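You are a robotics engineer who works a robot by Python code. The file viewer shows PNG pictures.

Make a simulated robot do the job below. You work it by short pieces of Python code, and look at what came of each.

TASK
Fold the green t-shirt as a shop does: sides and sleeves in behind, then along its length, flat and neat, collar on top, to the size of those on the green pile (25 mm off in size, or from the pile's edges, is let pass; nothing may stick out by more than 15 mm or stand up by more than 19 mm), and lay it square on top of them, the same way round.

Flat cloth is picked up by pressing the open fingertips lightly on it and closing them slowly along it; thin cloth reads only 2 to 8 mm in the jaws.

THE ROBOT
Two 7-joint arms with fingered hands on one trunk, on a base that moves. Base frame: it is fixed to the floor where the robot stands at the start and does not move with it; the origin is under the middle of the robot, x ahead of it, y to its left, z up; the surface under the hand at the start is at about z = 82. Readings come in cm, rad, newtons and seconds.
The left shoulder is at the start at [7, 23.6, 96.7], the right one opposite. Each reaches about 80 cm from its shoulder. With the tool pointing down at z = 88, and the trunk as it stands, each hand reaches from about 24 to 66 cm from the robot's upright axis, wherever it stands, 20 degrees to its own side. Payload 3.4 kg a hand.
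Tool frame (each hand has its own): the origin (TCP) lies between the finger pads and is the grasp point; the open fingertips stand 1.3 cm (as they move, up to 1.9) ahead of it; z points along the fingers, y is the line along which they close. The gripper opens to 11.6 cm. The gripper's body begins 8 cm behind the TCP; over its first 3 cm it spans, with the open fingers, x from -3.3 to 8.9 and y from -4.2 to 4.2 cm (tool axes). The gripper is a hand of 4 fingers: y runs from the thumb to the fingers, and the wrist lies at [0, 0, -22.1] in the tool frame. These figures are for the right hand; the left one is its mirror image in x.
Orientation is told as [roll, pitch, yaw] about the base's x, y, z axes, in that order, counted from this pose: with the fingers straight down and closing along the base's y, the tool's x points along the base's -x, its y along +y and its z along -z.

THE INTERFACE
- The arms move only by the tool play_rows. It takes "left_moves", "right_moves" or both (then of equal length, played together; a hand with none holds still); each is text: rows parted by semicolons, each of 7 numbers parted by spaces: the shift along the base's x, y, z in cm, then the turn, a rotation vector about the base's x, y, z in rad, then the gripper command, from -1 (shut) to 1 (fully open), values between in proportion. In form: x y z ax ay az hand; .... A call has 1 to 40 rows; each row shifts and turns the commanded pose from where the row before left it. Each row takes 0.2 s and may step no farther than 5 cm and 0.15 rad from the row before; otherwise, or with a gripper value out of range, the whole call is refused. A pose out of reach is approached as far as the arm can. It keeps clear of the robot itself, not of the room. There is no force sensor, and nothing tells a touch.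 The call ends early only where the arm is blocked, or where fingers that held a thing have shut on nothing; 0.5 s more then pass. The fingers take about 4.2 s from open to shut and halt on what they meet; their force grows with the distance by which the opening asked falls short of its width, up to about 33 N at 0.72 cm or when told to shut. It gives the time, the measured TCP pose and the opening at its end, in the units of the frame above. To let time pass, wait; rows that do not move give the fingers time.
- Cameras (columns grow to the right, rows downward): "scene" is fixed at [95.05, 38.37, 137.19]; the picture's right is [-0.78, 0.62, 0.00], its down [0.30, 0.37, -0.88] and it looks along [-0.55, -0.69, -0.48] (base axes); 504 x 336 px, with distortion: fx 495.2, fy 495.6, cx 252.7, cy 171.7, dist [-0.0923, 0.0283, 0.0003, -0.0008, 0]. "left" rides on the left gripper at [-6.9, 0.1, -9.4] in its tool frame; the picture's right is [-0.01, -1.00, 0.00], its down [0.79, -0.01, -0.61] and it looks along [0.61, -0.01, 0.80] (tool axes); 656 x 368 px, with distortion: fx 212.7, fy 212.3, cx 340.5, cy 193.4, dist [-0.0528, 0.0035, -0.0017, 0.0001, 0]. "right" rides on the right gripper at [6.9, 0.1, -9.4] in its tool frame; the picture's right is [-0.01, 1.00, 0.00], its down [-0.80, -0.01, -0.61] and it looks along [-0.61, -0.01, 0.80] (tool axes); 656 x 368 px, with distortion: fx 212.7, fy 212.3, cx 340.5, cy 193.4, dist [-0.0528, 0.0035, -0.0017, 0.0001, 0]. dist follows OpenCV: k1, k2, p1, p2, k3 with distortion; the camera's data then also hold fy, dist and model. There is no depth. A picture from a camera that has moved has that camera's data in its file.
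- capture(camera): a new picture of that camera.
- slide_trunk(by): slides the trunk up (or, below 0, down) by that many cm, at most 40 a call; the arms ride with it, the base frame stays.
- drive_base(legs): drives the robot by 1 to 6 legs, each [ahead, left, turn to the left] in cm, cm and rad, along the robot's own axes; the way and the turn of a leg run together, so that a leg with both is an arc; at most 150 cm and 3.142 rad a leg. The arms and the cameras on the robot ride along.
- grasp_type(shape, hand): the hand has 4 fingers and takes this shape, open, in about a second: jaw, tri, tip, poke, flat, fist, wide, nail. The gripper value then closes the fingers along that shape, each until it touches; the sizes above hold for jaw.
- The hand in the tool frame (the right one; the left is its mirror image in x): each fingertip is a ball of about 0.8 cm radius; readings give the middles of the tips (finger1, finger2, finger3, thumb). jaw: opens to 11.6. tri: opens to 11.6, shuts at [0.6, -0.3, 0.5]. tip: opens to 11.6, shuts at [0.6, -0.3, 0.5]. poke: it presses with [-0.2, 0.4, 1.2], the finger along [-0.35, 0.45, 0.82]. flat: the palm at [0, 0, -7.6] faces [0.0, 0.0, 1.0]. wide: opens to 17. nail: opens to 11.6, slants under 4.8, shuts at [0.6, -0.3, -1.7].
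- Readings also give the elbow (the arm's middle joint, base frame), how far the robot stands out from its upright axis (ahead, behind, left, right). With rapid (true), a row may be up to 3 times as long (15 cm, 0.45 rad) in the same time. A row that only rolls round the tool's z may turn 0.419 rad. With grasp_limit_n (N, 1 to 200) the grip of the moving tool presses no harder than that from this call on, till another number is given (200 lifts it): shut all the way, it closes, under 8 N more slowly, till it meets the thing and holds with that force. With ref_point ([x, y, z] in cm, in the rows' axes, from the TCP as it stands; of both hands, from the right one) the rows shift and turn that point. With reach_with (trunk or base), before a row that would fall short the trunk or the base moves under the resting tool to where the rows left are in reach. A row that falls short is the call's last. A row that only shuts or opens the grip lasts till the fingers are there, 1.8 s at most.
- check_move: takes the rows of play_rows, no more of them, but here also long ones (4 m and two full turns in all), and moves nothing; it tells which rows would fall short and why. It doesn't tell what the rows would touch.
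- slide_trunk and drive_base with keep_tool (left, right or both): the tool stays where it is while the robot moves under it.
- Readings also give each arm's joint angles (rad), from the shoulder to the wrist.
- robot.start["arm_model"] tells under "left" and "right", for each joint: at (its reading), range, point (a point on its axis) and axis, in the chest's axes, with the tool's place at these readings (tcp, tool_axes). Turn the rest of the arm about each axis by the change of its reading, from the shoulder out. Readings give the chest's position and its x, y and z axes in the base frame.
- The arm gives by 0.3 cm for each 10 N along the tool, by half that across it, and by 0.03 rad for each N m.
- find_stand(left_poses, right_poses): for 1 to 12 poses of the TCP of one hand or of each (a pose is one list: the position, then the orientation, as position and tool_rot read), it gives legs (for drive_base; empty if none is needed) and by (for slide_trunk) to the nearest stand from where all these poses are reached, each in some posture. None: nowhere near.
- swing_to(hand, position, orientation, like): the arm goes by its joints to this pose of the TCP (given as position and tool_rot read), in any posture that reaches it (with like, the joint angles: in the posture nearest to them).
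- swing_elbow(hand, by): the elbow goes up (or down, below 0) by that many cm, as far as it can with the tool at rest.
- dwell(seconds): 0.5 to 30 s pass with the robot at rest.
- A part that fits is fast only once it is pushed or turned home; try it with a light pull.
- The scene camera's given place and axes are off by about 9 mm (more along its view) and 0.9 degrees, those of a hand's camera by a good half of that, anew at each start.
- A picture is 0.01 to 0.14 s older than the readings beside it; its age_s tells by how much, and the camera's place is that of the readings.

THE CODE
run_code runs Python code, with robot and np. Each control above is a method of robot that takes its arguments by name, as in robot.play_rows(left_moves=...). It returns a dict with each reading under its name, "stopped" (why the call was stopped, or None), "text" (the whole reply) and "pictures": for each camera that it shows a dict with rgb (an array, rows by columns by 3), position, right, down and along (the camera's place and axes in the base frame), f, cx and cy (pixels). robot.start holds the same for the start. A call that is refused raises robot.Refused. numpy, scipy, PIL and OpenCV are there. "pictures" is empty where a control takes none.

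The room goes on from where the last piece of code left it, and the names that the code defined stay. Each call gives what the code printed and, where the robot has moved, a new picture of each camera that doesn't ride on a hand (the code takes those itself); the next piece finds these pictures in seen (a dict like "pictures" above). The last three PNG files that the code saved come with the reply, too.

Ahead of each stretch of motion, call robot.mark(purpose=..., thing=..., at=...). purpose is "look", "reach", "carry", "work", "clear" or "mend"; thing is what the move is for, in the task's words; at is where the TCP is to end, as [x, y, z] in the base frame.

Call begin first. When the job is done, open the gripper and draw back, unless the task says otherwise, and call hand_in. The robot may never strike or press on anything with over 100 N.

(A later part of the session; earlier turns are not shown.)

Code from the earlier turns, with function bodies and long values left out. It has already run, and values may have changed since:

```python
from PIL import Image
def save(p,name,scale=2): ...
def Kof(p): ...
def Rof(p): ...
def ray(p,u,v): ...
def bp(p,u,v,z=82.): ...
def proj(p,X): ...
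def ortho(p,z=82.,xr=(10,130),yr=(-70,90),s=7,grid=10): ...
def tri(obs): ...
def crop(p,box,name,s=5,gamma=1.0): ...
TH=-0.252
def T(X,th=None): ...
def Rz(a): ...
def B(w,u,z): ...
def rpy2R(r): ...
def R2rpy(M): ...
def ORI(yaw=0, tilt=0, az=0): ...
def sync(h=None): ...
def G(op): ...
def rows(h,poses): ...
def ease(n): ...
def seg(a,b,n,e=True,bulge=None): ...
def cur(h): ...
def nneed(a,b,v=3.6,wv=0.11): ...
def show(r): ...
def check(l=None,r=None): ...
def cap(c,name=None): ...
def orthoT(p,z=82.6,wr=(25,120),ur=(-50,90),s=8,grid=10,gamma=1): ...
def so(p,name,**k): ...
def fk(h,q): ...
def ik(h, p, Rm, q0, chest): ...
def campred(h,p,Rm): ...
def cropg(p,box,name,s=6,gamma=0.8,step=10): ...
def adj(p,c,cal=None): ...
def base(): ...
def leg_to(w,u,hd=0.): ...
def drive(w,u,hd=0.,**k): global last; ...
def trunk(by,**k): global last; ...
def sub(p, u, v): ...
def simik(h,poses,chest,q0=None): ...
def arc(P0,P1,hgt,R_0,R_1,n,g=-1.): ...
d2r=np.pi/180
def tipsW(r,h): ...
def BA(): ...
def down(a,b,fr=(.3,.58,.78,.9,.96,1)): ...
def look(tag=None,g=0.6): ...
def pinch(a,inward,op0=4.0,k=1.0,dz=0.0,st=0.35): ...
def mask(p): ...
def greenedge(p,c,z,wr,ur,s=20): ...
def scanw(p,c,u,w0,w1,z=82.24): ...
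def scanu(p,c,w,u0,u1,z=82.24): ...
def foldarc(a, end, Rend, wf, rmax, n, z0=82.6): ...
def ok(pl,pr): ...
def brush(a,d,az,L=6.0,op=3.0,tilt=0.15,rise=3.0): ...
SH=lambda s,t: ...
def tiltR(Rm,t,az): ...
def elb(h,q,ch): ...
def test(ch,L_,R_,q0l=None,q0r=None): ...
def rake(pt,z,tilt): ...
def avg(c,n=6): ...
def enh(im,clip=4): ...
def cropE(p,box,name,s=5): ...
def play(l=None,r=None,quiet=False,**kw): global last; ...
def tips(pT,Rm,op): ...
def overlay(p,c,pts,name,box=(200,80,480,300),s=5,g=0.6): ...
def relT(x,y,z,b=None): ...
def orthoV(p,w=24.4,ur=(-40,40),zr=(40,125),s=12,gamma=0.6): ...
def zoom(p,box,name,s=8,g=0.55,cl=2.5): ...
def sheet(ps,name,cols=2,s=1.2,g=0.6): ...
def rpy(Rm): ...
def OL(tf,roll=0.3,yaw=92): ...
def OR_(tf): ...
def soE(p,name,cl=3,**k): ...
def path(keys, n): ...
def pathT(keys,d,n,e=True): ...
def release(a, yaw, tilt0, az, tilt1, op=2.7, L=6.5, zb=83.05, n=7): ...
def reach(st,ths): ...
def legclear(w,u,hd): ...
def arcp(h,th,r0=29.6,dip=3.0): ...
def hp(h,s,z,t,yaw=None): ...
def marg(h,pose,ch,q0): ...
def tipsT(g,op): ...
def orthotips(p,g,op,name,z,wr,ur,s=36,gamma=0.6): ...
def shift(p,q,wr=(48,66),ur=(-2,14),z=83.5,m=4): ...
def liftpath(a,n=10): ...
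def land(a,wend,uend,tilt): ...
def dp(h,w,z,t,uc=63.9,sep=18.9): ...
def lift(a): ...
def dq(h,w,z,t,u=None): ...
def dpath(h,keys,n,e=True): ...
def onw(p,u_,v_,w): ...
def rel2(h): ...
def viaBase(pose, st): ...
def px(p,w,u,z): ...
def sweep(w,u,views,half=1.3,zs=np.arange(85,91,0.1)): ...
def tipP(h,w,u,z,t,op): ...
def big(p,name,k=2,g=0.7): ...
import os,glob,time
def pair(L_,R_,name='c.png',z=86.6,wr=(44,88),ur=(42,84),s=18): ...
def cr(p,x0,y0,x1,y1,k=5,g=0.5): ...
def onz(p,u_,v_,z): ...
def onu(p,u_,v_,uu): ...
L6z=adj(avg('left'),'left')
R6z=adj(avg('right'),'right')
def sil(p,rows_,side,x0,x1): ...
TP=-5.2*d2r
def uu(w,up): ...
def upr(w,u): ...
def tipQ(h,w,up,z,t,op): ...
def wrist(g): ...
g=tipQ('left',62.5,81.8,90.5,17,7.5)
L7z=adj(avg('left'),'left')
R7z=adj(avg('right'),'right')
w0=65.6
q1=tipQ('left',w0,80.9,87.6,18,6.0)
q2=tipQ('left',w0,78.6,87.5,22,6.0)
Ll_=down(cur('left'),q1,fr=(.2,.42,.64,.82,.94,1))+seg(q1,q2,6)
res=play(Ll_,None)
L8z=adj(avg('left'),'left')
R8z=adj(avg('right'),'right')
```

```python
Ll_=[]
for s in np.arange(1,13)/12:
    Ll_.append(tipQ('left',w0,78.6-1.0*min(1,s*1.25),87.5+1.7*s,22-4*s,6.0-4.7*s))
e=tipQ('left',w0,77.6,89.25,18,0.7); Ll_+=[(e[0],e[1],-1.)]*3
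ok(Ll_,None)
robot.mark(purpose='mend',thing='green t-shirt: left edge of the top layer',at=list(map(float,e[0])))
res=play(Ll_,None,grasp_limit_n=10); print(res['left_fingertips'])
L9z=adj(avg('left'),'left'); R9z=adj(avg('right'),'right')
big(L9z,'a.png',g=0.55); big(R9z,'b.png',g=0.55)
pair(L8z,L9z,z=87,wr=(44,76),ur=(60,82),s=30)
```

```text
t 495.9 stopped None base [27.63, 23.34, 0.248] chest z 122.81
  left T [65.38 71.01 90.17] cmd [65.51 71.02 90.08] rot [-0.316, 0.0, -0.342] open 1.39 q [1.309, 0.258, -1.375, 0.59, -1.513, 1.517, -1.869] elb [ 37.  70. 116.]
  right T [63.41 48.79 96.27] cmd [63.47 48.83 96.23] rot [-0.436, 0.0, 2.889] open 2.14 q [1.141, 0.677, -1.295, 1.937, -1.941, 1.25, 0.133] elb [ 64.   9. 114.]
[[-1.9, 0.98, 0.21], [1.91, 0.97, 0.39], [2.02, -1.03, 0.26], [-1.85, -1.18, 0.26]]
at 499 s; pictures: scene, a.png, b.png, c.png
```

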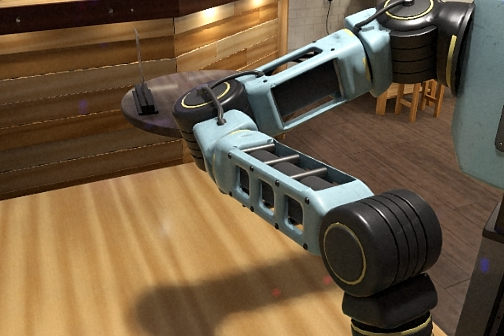

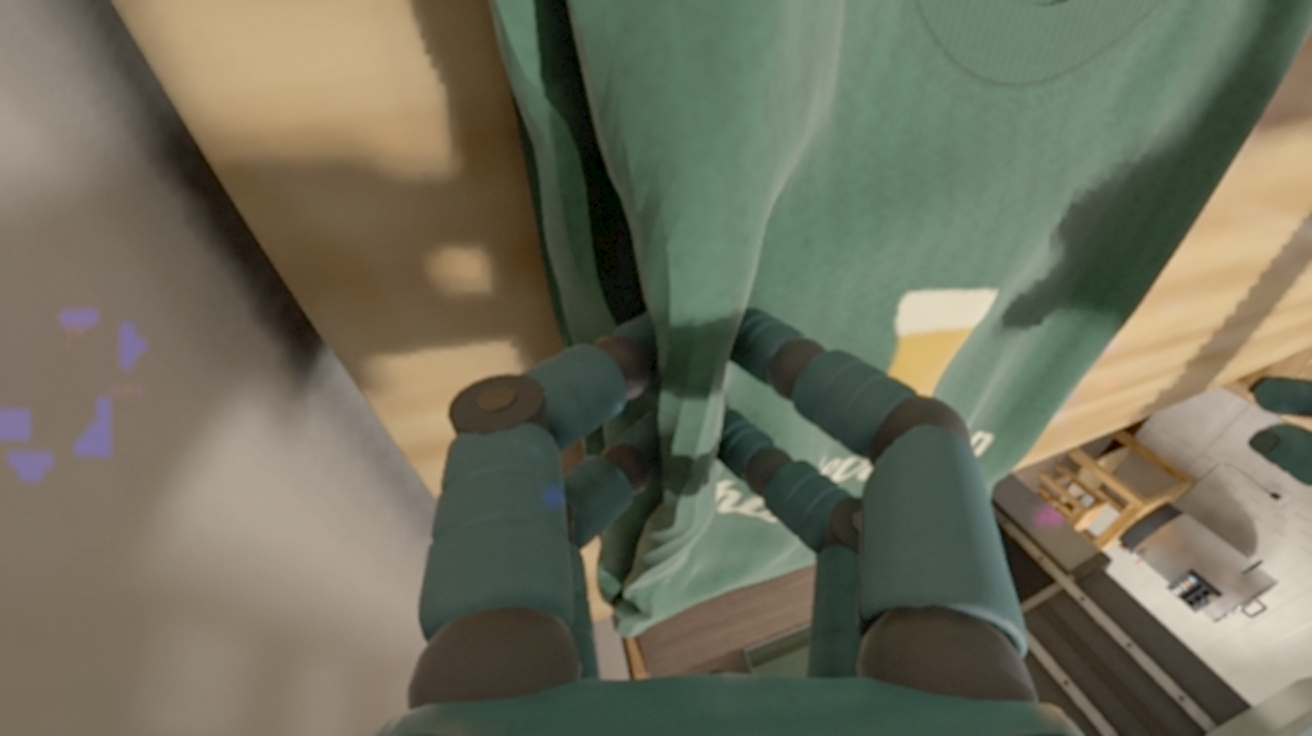

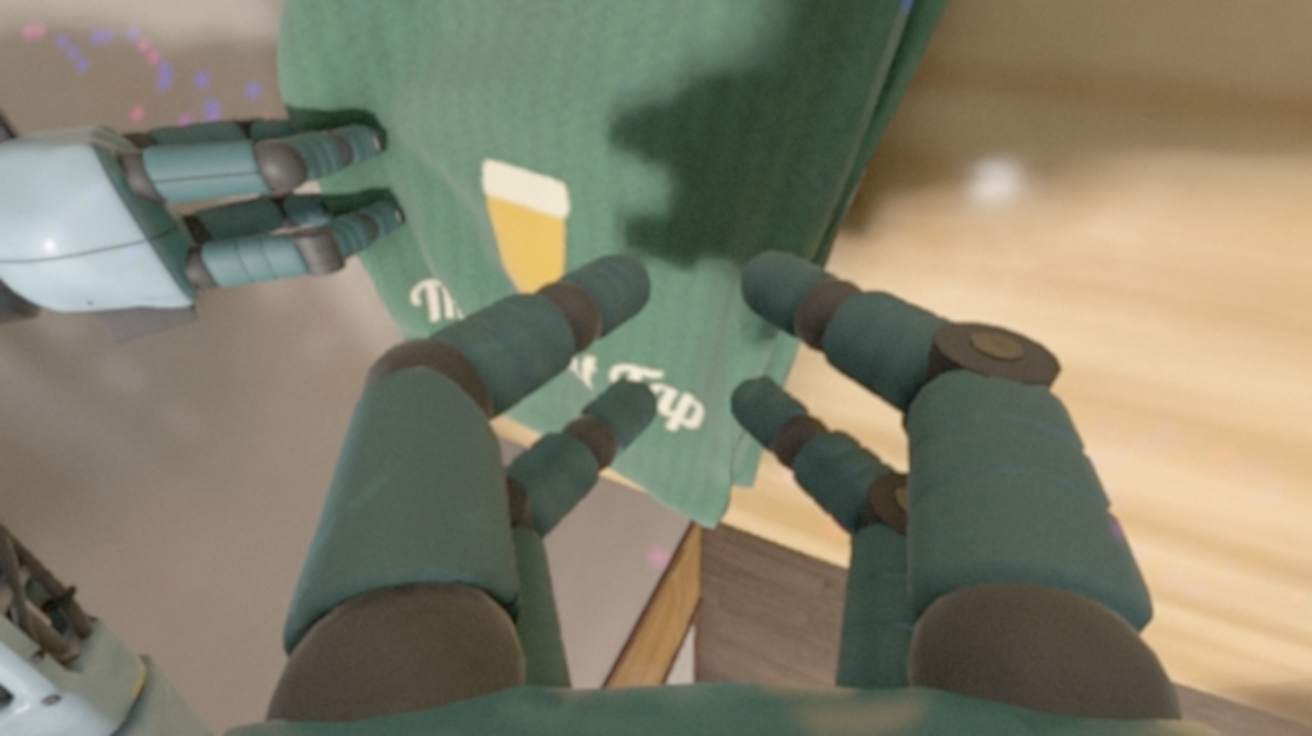

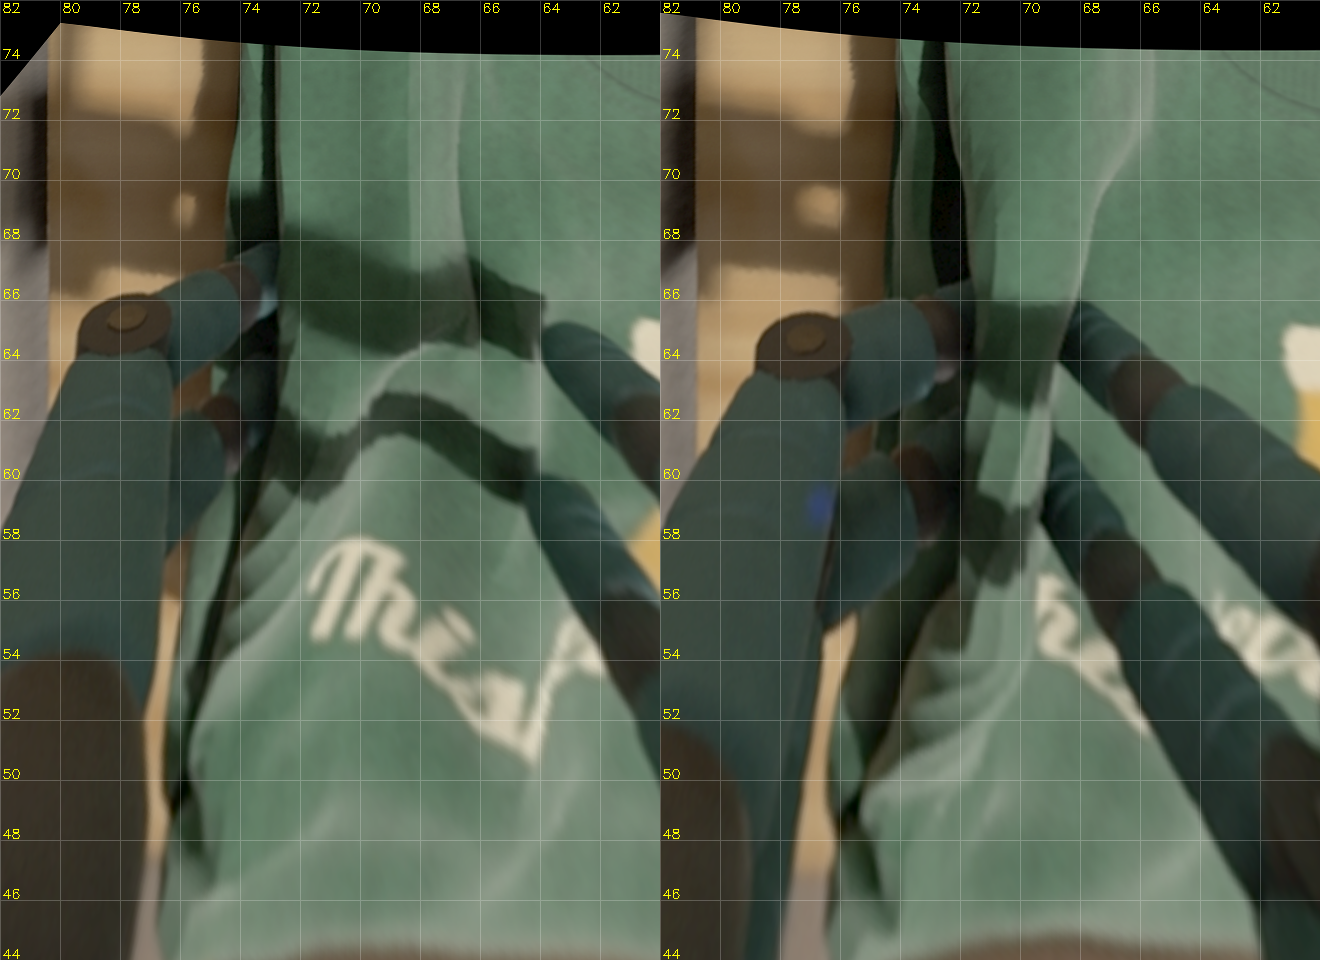

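```python
def tipI(h,w,upi,zi,t,op):
    sg=1 if h=='left' else -1; L_=op+1.6
    return tipQ(h,w,upi+sg*L_*np.cos(t*d2r),zi-L_*np.sin(t*d2r),t,op)
Ll_=[]
for s in np.arange(1,12)/11:
    Ll_.append(tipI('left',w0,75.45+0.35*s,89.95+0.1*s,18-14*s,0.9+5.6*s))
e1=tipI('left',w0,76.6,90.2,4,6.5); e2=tipI('left',w0,76.0,94.0,4,6.5)
Ll_+=seg(Ll_[-1],e1,3,e=False)+seg(e1,e2,5); ok(Ll_,None); print(wrist(e1),wrist(e2))
robot.mark(purpose='mend',thing='green t-shirt: lay the left edge down',at=list(map(float,e2[0])))
res=play(Ll_,None)
LA=adj(avg('left'),'left'); RA=adj(avg('right'),'right')
big(LA,'a.png',g=0.55); big(RA,'b.png',g=0.55)
pair(LA,RA,z=87.5,wr=(42,76),ur=(42,82),s=20)
```

```text
[ 65.4  76.6 112.5] [ 65.4  76.  116.3]
t 506.7 stopped None base [27.63, 23.34, 0.248] chest z 122.81
  left T [65.19 74.47 94.34] cmd [65.24 74.47 94.22] rot [-0.072, -0.003, -0.342] open 6.49 q [1.407, 0.393, -1.457, 0.885, -1.649, 1.515, -1.677] elb [ 35.  73. 119.]
  right T [63.4  48.8  96.27] cmd [63.47 48.83 96.23] rot [-0.436, 0.0, 2.889] open 2.14 q [1.141, 0.677, -1.295, 1.937, -1.941, 1.25, 0.133] elb [ 64.   9. 114.]
at 507 s; pictures: scene, a.png, b.png, c.png
```

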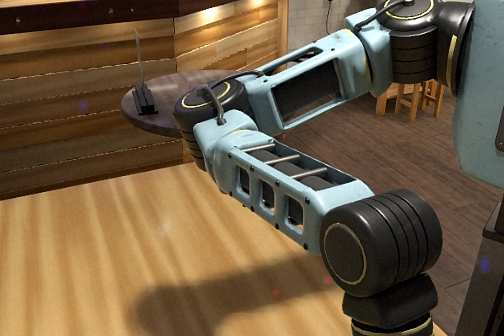

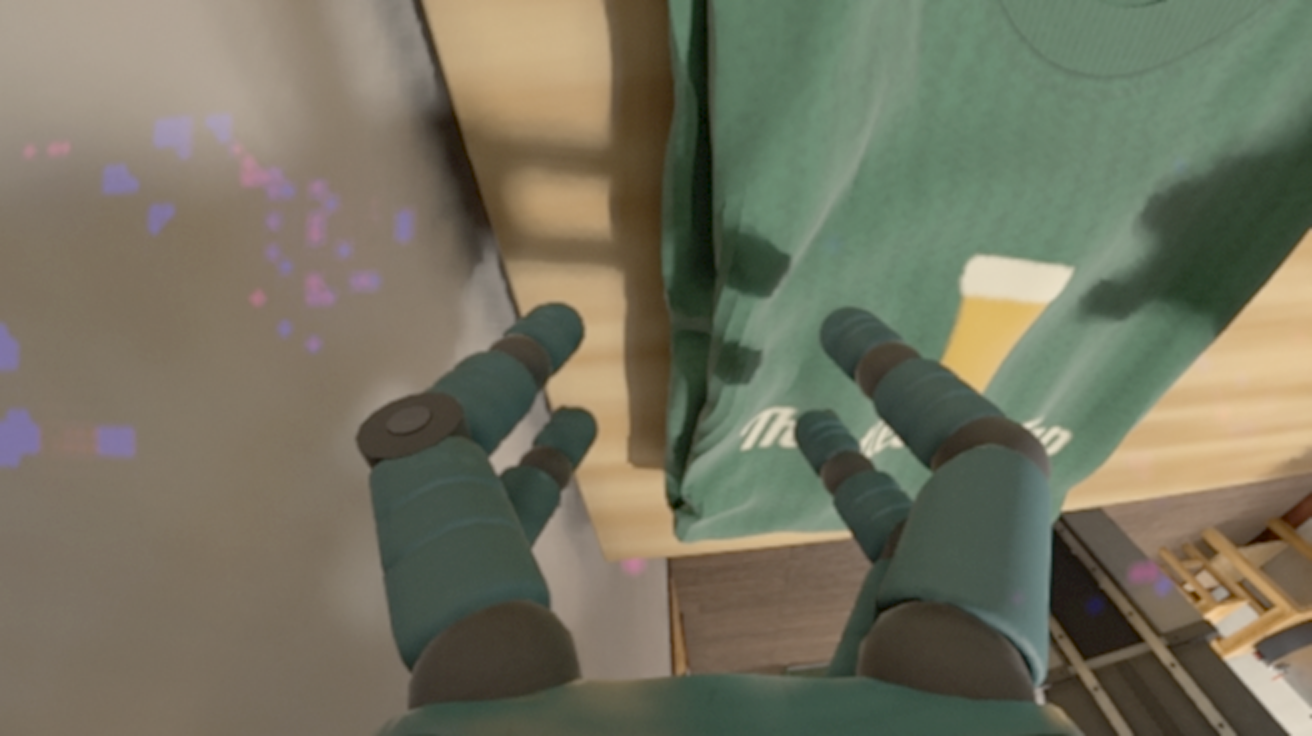

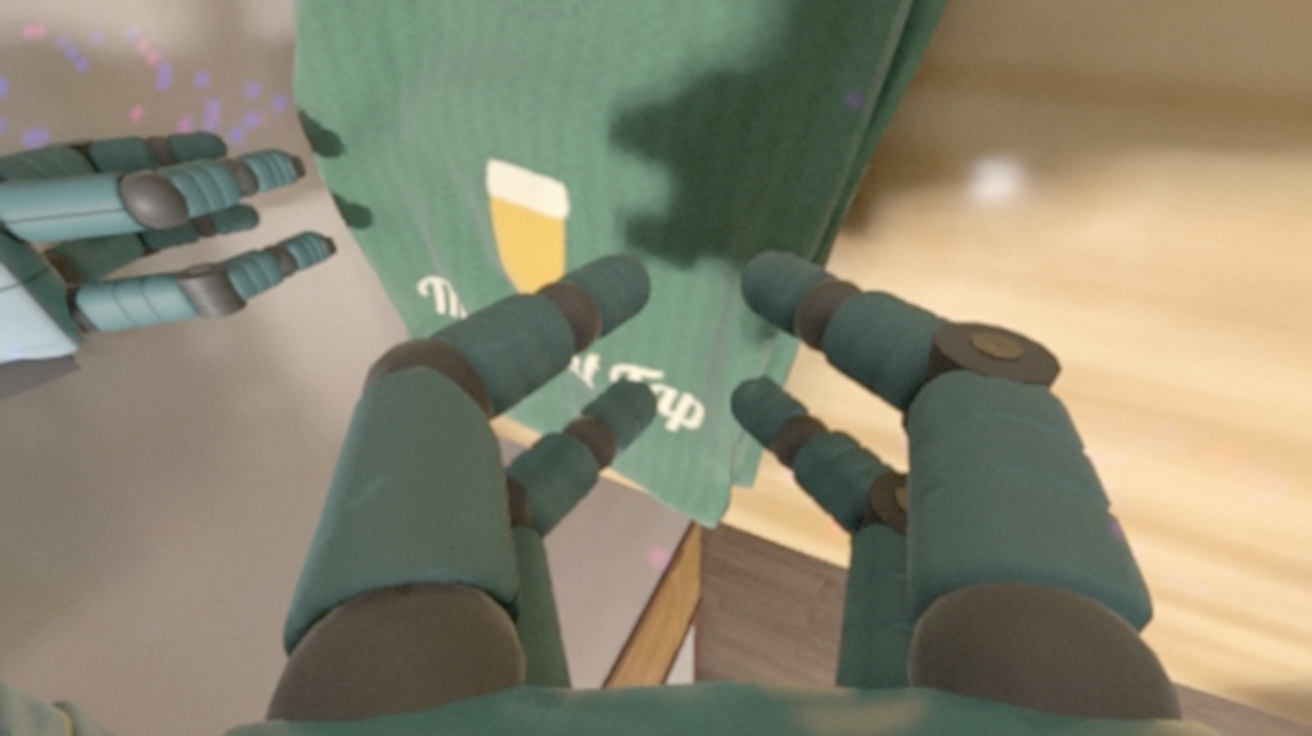

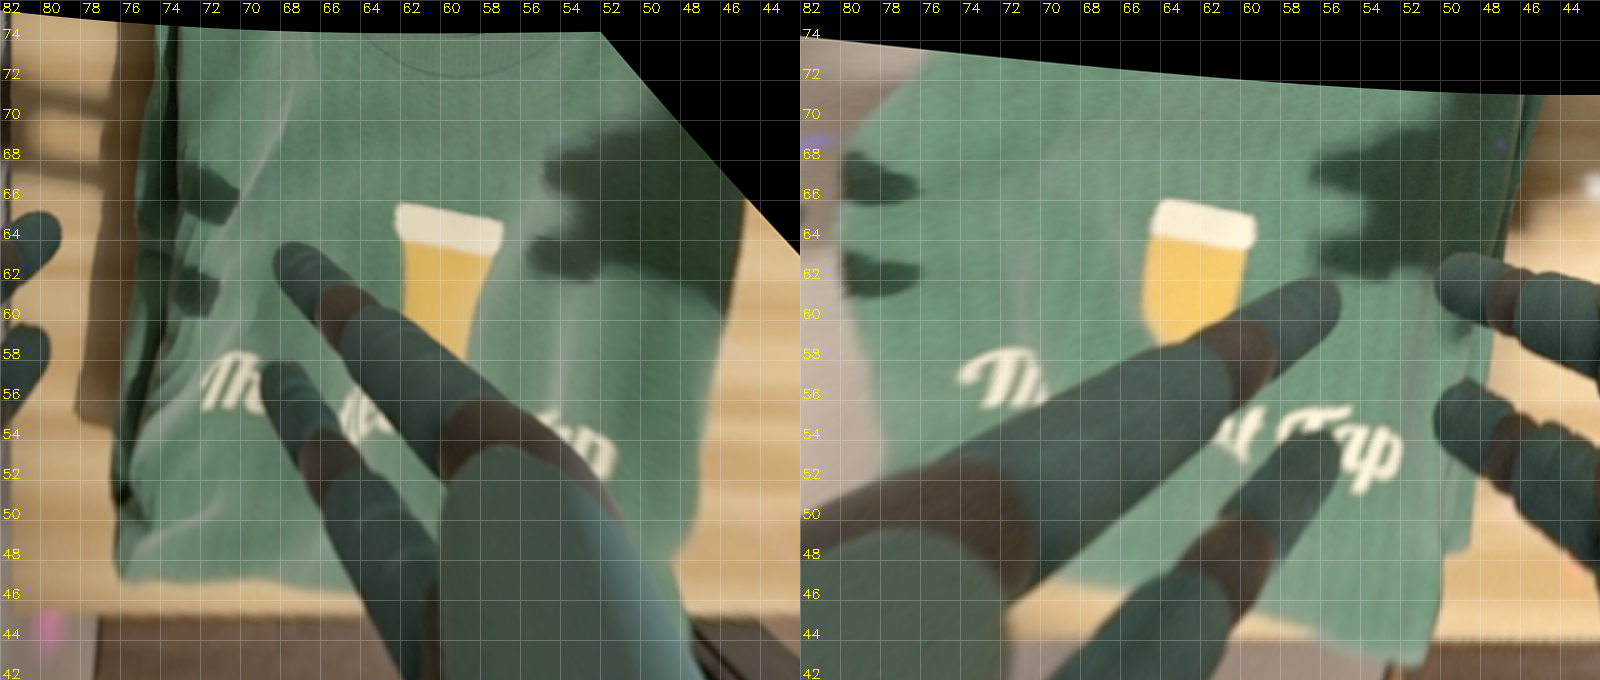

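```python
w1=65.0
p0=tipQ('left',w1,77.6,92.8,2,2.7); p1=tipQ('left',w1,77.9,91.6,2,2.7); p2=tipQ('left',w1,79.0,89.6,2,2.7); p3=tipQ('left',w1,79.5,87.5,2,2.7)
Ll_=seg(cur('left'),p0,8)+[p1]+seg(p1,p2,4,e=False)+seg(p2,p3,5)+[p3]; ok(Ll_,None)
robot.mark(purpose='mend',thing='green t-shirt: pat the left edge flat',at=list(map(float,p3[0])))
res=play(Ll_,None); print(res['left_fingertips'])
LB=adj(avg('left'),'left'); RB=adj(avg('right'),'right')
big(LB,'a.png',g=0.55); big(RB,'b.png',g=0.55)
pair(LB,RB,z=87.5,wr=(42,76),ur=(42,82),s=20)
```

```text
t 510.8 stopped None base [27.63, 23.34, 0.248] chest z 122.82
  left T [64.76 71.72 88.42] cmd [64.81 71.79 88.07] rot [-0.031, -0.005, -0.342] open 2.64 q [1.311, 0.38, -1.51, 0.96, -1.717, 1.398, -1.58] elb [ 35.  72. 116.]
  right T [63.39 48.74 96.28] cmd [63.47 48.83 96.23] rot [-0.438, 0.0, 2.889] open 2.14 q [1.141, 0.677, -1.295, 1.934, -1.941, 1.248, 0.131] elb [ 64.   9. 114.]
[[-1.96, 2.1, 0.42], [1.89, 2.09, 0.53], [1.92, -2.21, 0.53], [-1.83, -2.22, 0.47]]
at 512 s; pictures: scene, a.png, b.png, c.png
```

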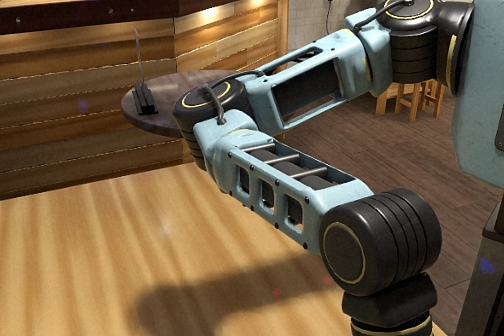

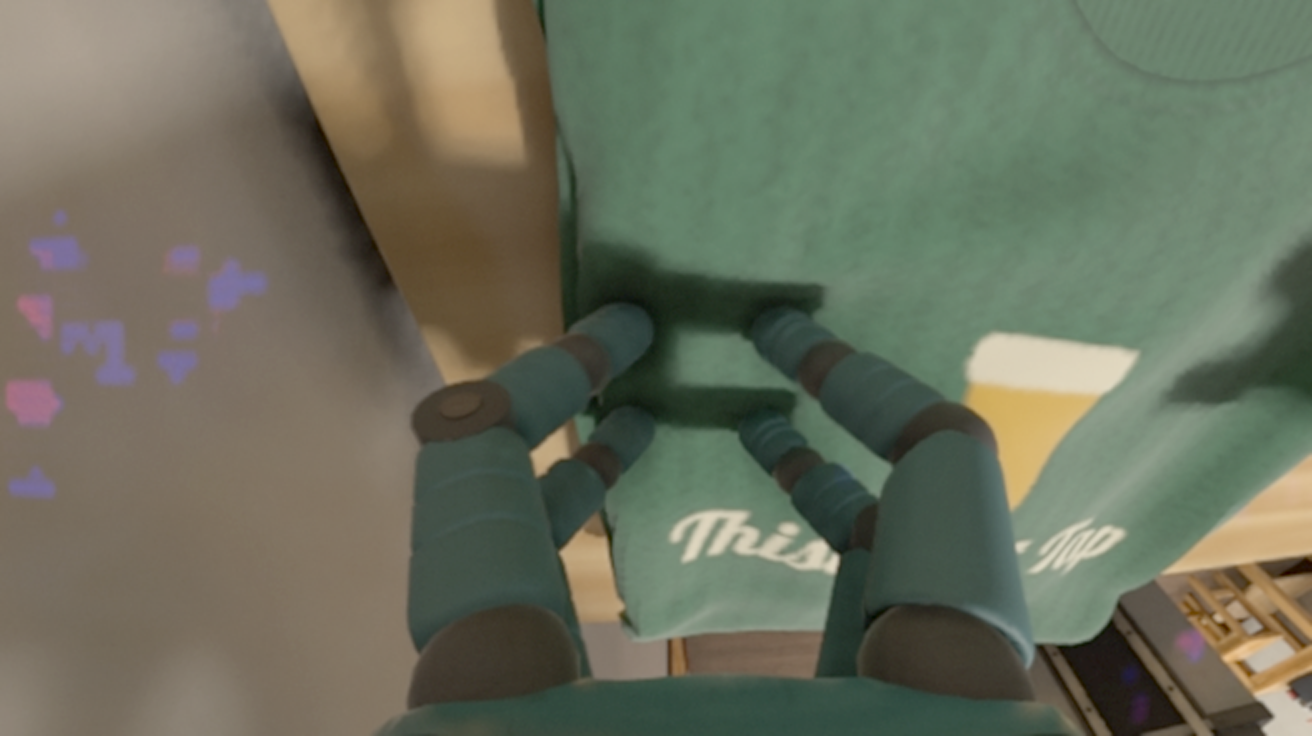

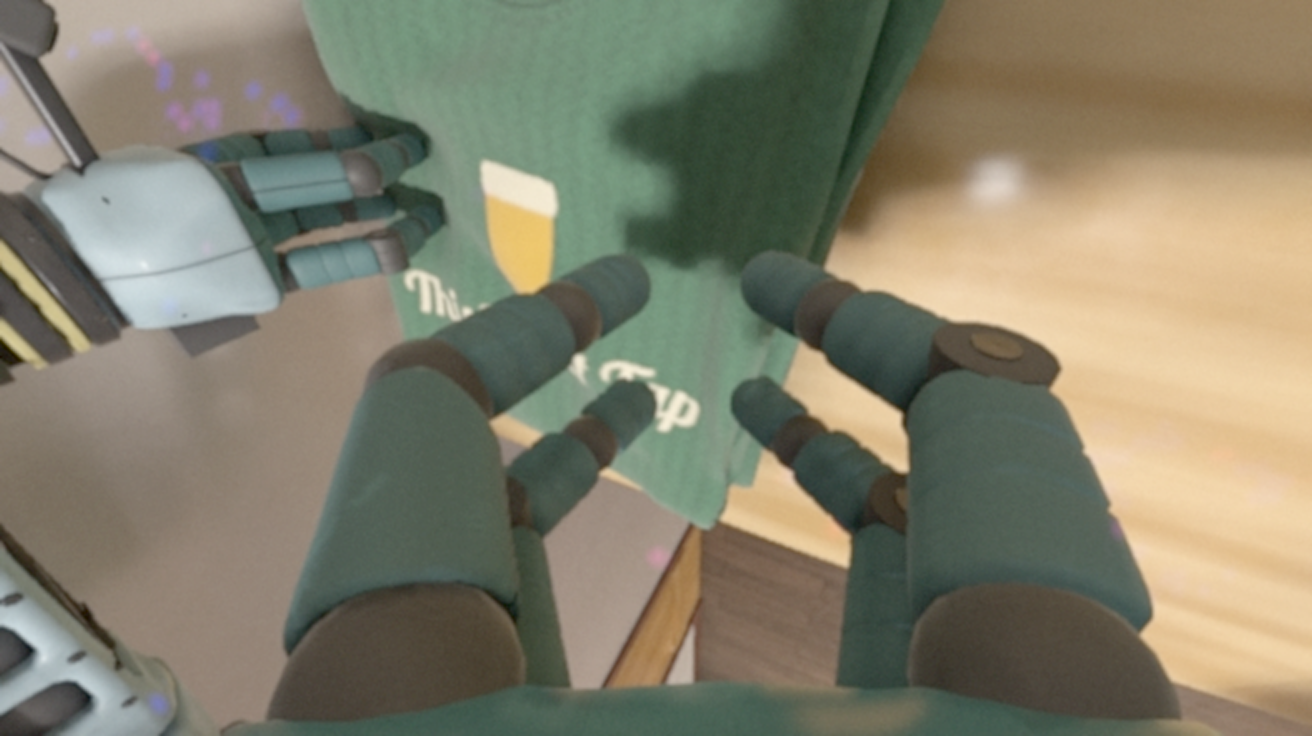

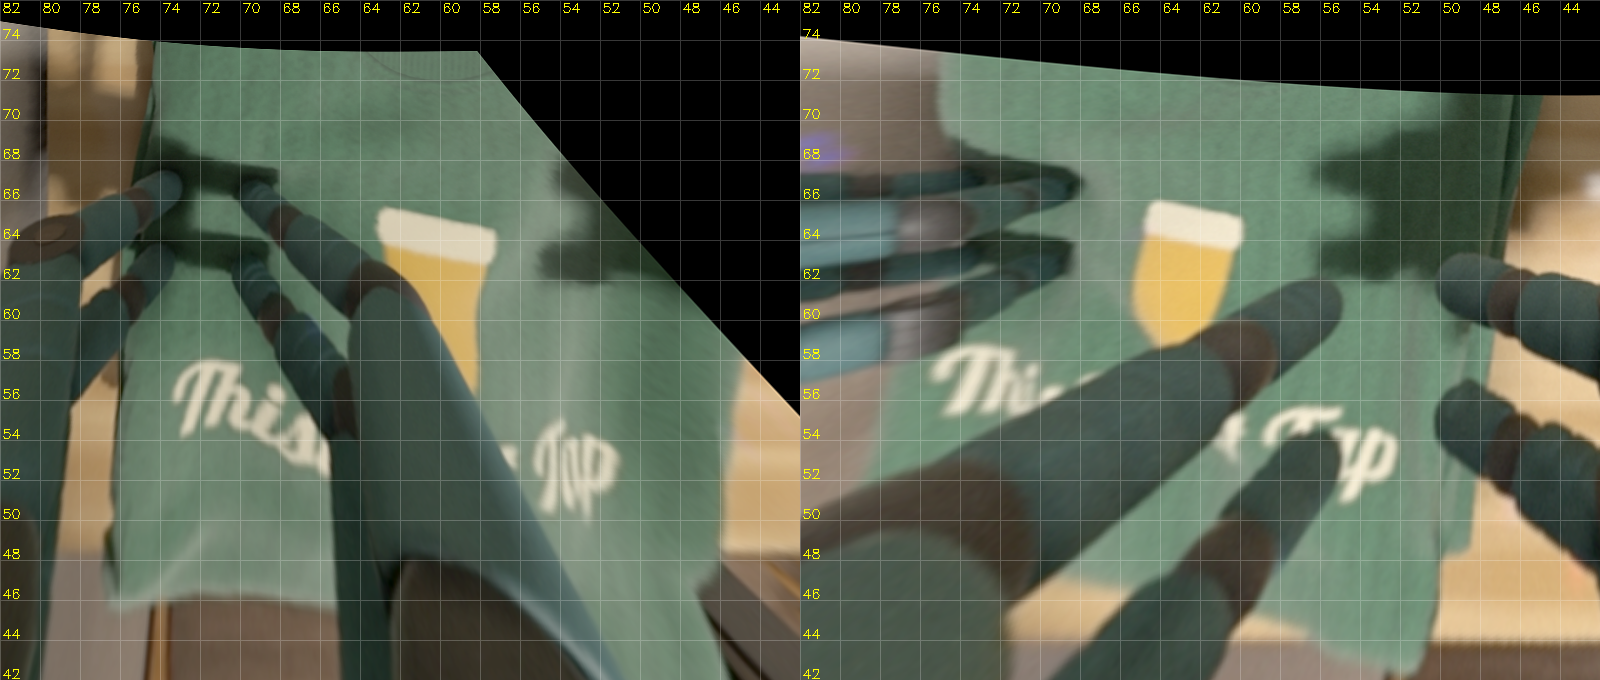

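```python
g=tipQ('right',71.6,50.0,90.3,33,4.5)
Rr_=seg(cur('right'),g,8); ok(None,Rr_)
robot.mark(purpose='mend',thing='green t-shirt: lower right flap that sticks out',at=list(map(float,g[0])))
res=play(None,Rr_)
RC=adj(avg('right'),'right')
big(RC,'b.png',g=0.55)
def orthoP(p,z,wr=(50,90),ur=(46,86),s=20,gamma=0.55,grid=2):
    global TH
    TH0=TH; TH=TH0+TP
    try: im=orthoT(p,z=z,wr=wr,ur=ur,s=s,grid=grid,gamma=gamma)
    finally: TH=TH0
    return im
Image.fromarray(np.hstack([orthoP(p,86.5,wr=(50,78),ur=(46,62),s=36) for p in (R6z,RC)])).save('c.png')
print(T(RC['position']),upr(*T(RC['position'])[:2]))
```

```text
t 515.1 stopped None base [27.63, 23.34, 0.248] chest z 122.81
  left T [64.76 71.71 88.4 ] cmd [64.81 71.79 88.07] rot [-0.031, -0.004, -0.344] open 2.75 q [1.311, 0.38, -1.51, 0.96, -1.717, 1.398, -1.581] elb [ 35.  72. 116.]
  right T [71.78 45.93 92.41] cmd [71.81 45.97 92.38] rot [-0.574, 0.0, 2.801] open 4.49 q [1.018, 0.826, -1.25, 1.785, -1.901, 0.979, -0.094] elb [ 63.   4. 113.]
[ 77.42686158  40.54536516 100.26672113] 47.39589284233476
at 515 s; pictures: scene, b.png, c.png
```

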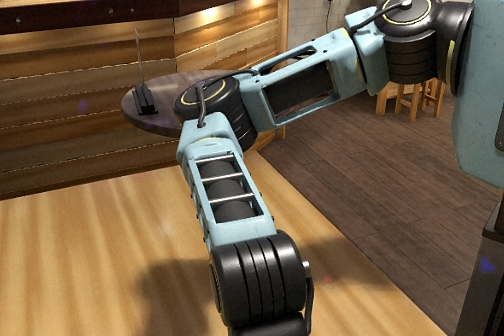

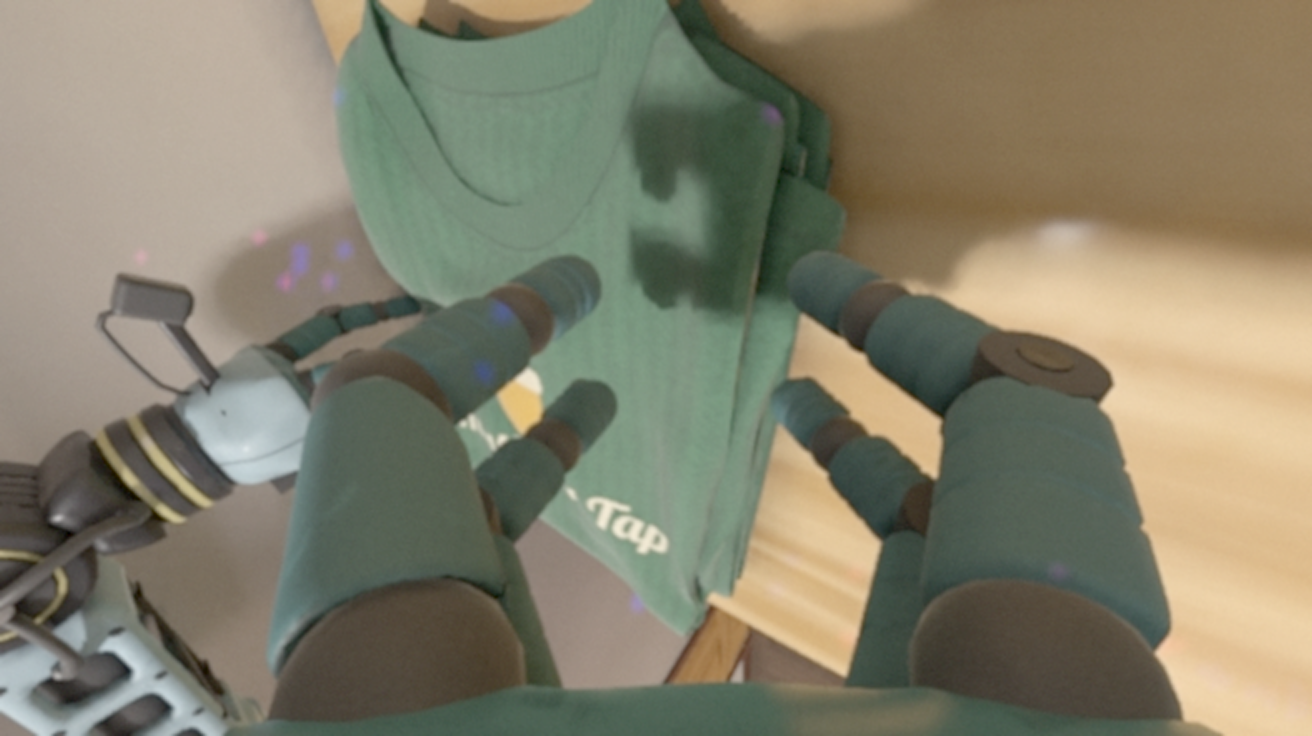

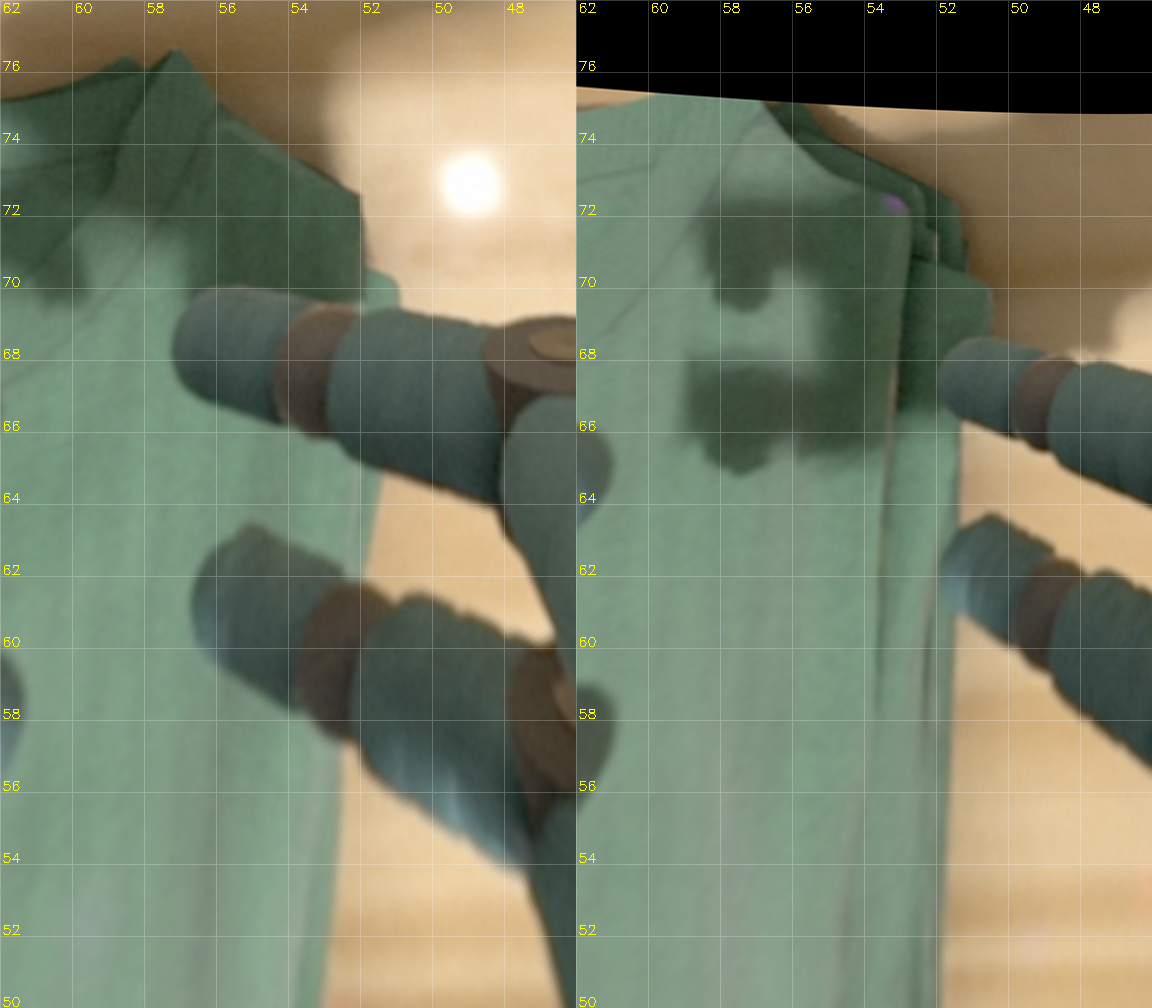

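```python
w2=71.8
r1=tipQ('right',w2,51.3,86.7,35,4.5); r2=tipQ('right',w2,52.3,86.95,35,4.5); r3=tipQ('right',w2,54.2,87.1,36,4.5)
Rr_=down(cur('right'),r1,fr=(.3,.6,.82,.94,1))+seg(r1,r2,3,e=False)+seg(r2,r3,6,e=False); ok(None,Rr_)
robot.mark(purpose='mend',thing='green t-shirt: lower right flap that sticks out',at=list(map(float,r3[0])))
res=play(None,Rr_); print(res['right_fingertips'])
RD=adj(avg('right'),'right'); LD=adj(avg('left'),'left')
big(RD,'b.png',g=0.55); big(LD,'a.png',g=0.55)
Image.fromarray(np.hstack([orthoP(p,86.5,wr=(50,78),ur=(46,62),s=36) for p in (RC,RD)])).save('c.png')
print(T(RD['position']),upr(*T(RD['position'])[:2]))
```

```text
t 518.3 stopped None base [27.63, 23.34, 0.248] chest z 122.81
  left T [64.75 71.72 88.39] cmd [64.81 71.79 88.07] rot [-0.031, -0.005, -0.342] open 2.64 q [1.311, 0.38, -1.51, 0.96, -1.717, 1.398, -1.58] elb [ 34.  72. 116.]
  right T [71.99 49.96 89.35] cmd [72.   50.05 89.3 ] rot [-0.63, 0.004, 2.794] open 4.52 q [0.974, 0.693, -1.271, 1.641, -1.97, 0.873, -0.105] elb [ 63.   8. 111.]
[[1.96, 3.15, 0.49], [-1.89, 3.08, 0.55], [-1.92, -2.95, 0.39], [1.78, -3.11, 0.52]]
[77.52137117 44.08228064 96.95560145] 50.92681743317663
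at 518 s; pictures: scene, b.png, a.png, c.png
```

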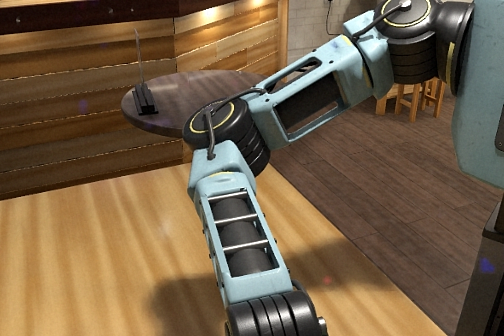

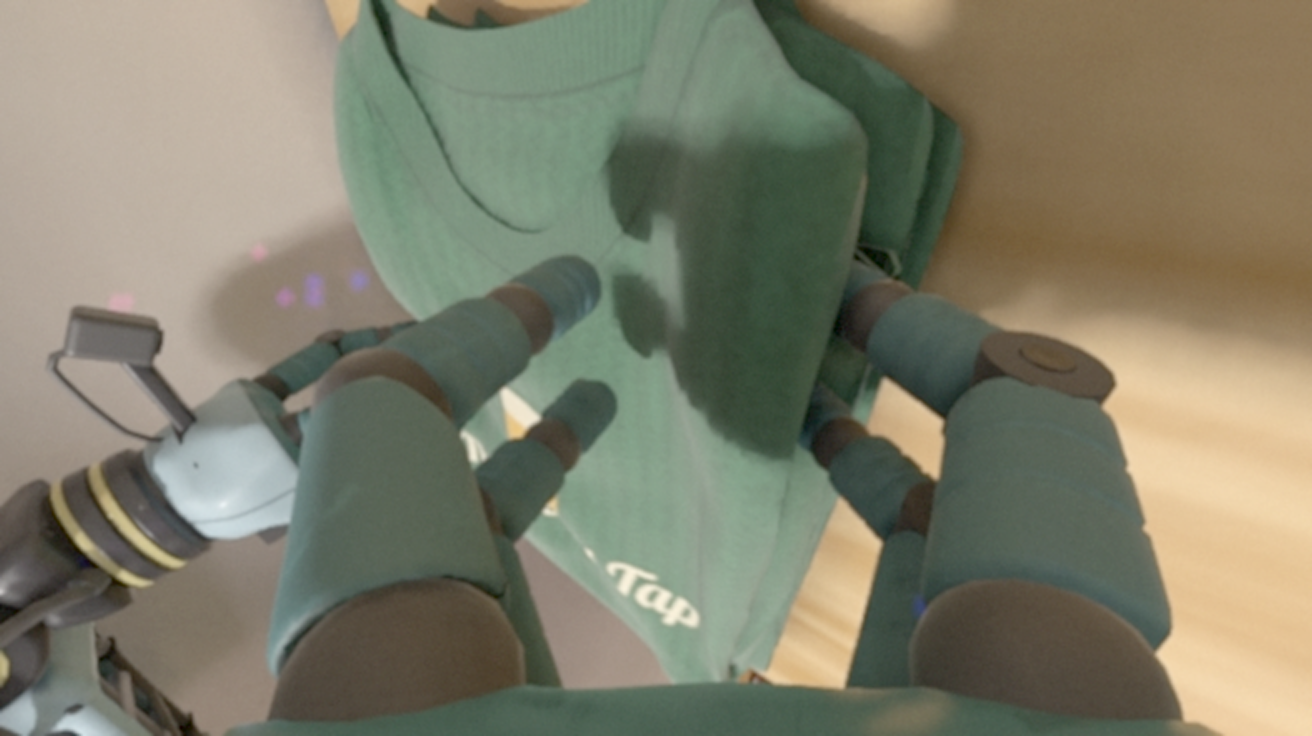

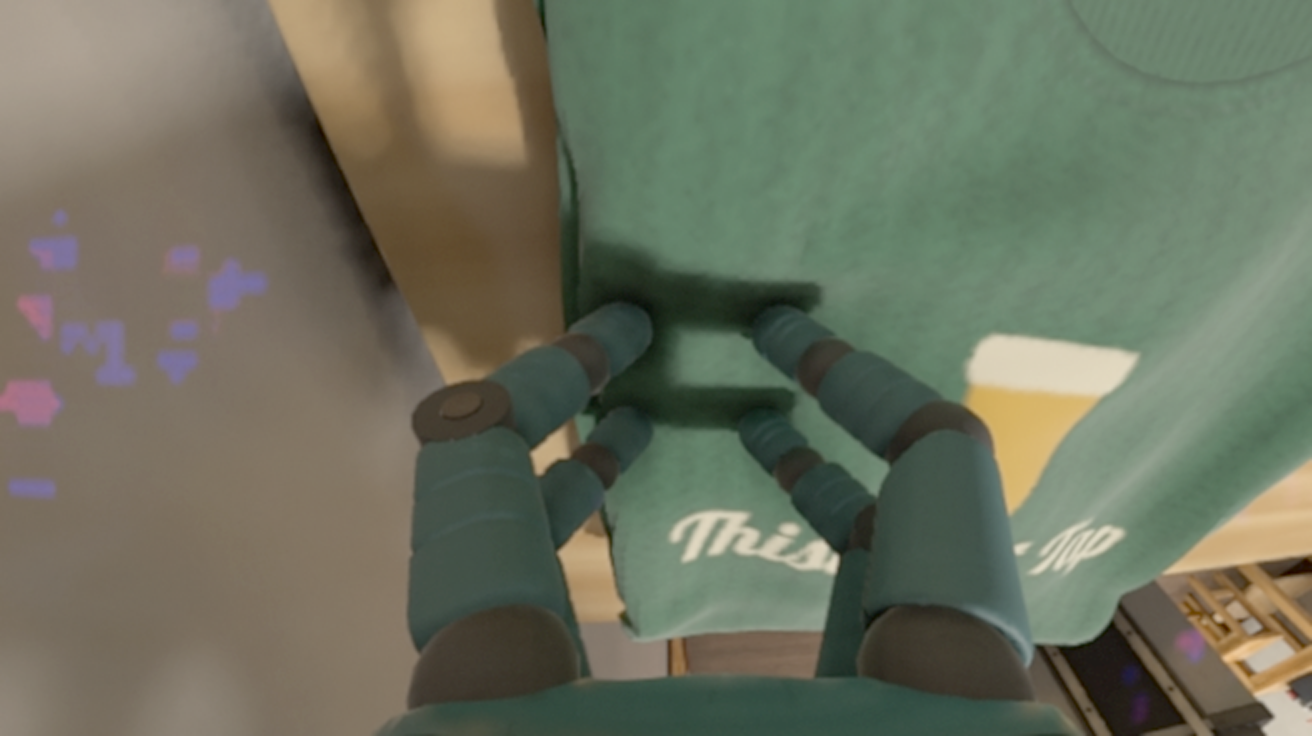

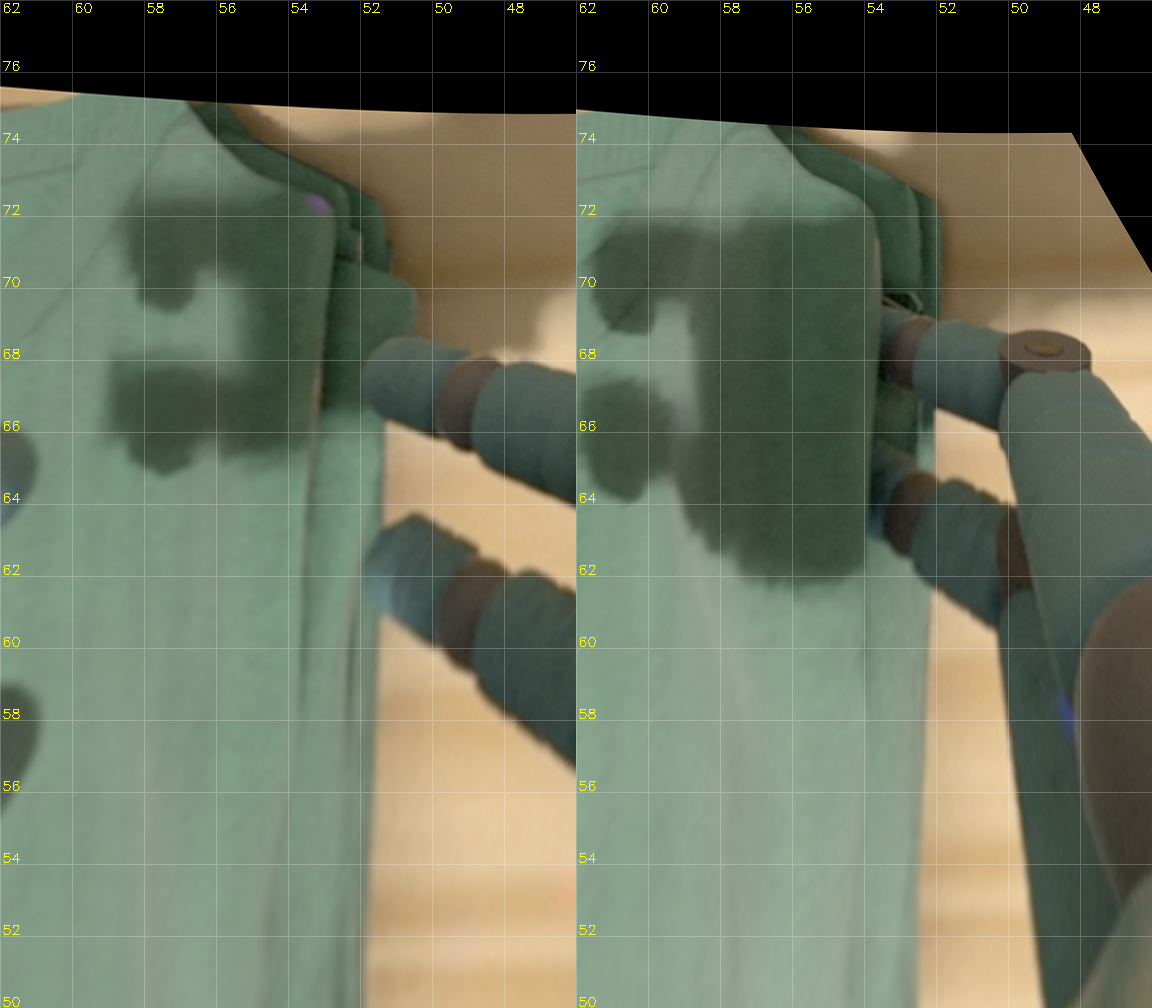

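```python
r4=tipQ('right',w2,54.9,87.1,36,4.5); r5=tipQ('right',w2,54.8,87.9,36,4.5); r6=tipQ('right',w2,50.6,89.6,30,4.0); r7=tipQ('right',w2,51.2,92.5,14,2.7)
Rr_=seg(cur('right'),r4,3)+seg(r4,r5,3)+seg(r5,r6,6,e=False)+seg(r6,r7,5); ok(None,Rr_)
robot.mark(purpose='mend',thing='green t-shirt: lower right flap that sticks out',at=list(map(float,r7[0])))
res=play(None,Rr_)
RE=adj(avg('right'),'right'); LE=adj(avg('left'),'left')
big(RE,'b.png',g=0.55); big(LE,'a.png',g=0.55)
Image.fromarray(np.hstack([orthoP(p,86.5,wr=(50,78),ur=(46,62),s=36) for p in (RD,RE)])).save('c.png')
print(T(RE['position']),upr(*T(RE['position'])[:2]))
```

```text
t 522.4 stopped None base [27.63, 23.34, 0.248] chest z 122.81
  left T [64.74 71.8  88.33] cmd [64.81 71.79 88.07] rot [-0.031, -0.004, -0.342] open 2.18 q [1.311, 0.382, -1.51, 0.963, -1.719, 1.396, -1.58] elb [ 34.  72. 116.]
  right T [71.86 46.81 93.54] cmd [71.98 46.83 93.51] rot [-0.246, 0.003, 2.798] open 2.64 q [1.196, 0.588, -1.311, 1.583, -1.878, 1.37, -0.033] elb [ 64.  12. 115.]
[ 77.7275908   44.19255585 102.5373315 ] 51.05532901297533
at 523 s; pictures: scene, b.png, a.png, c.png
```

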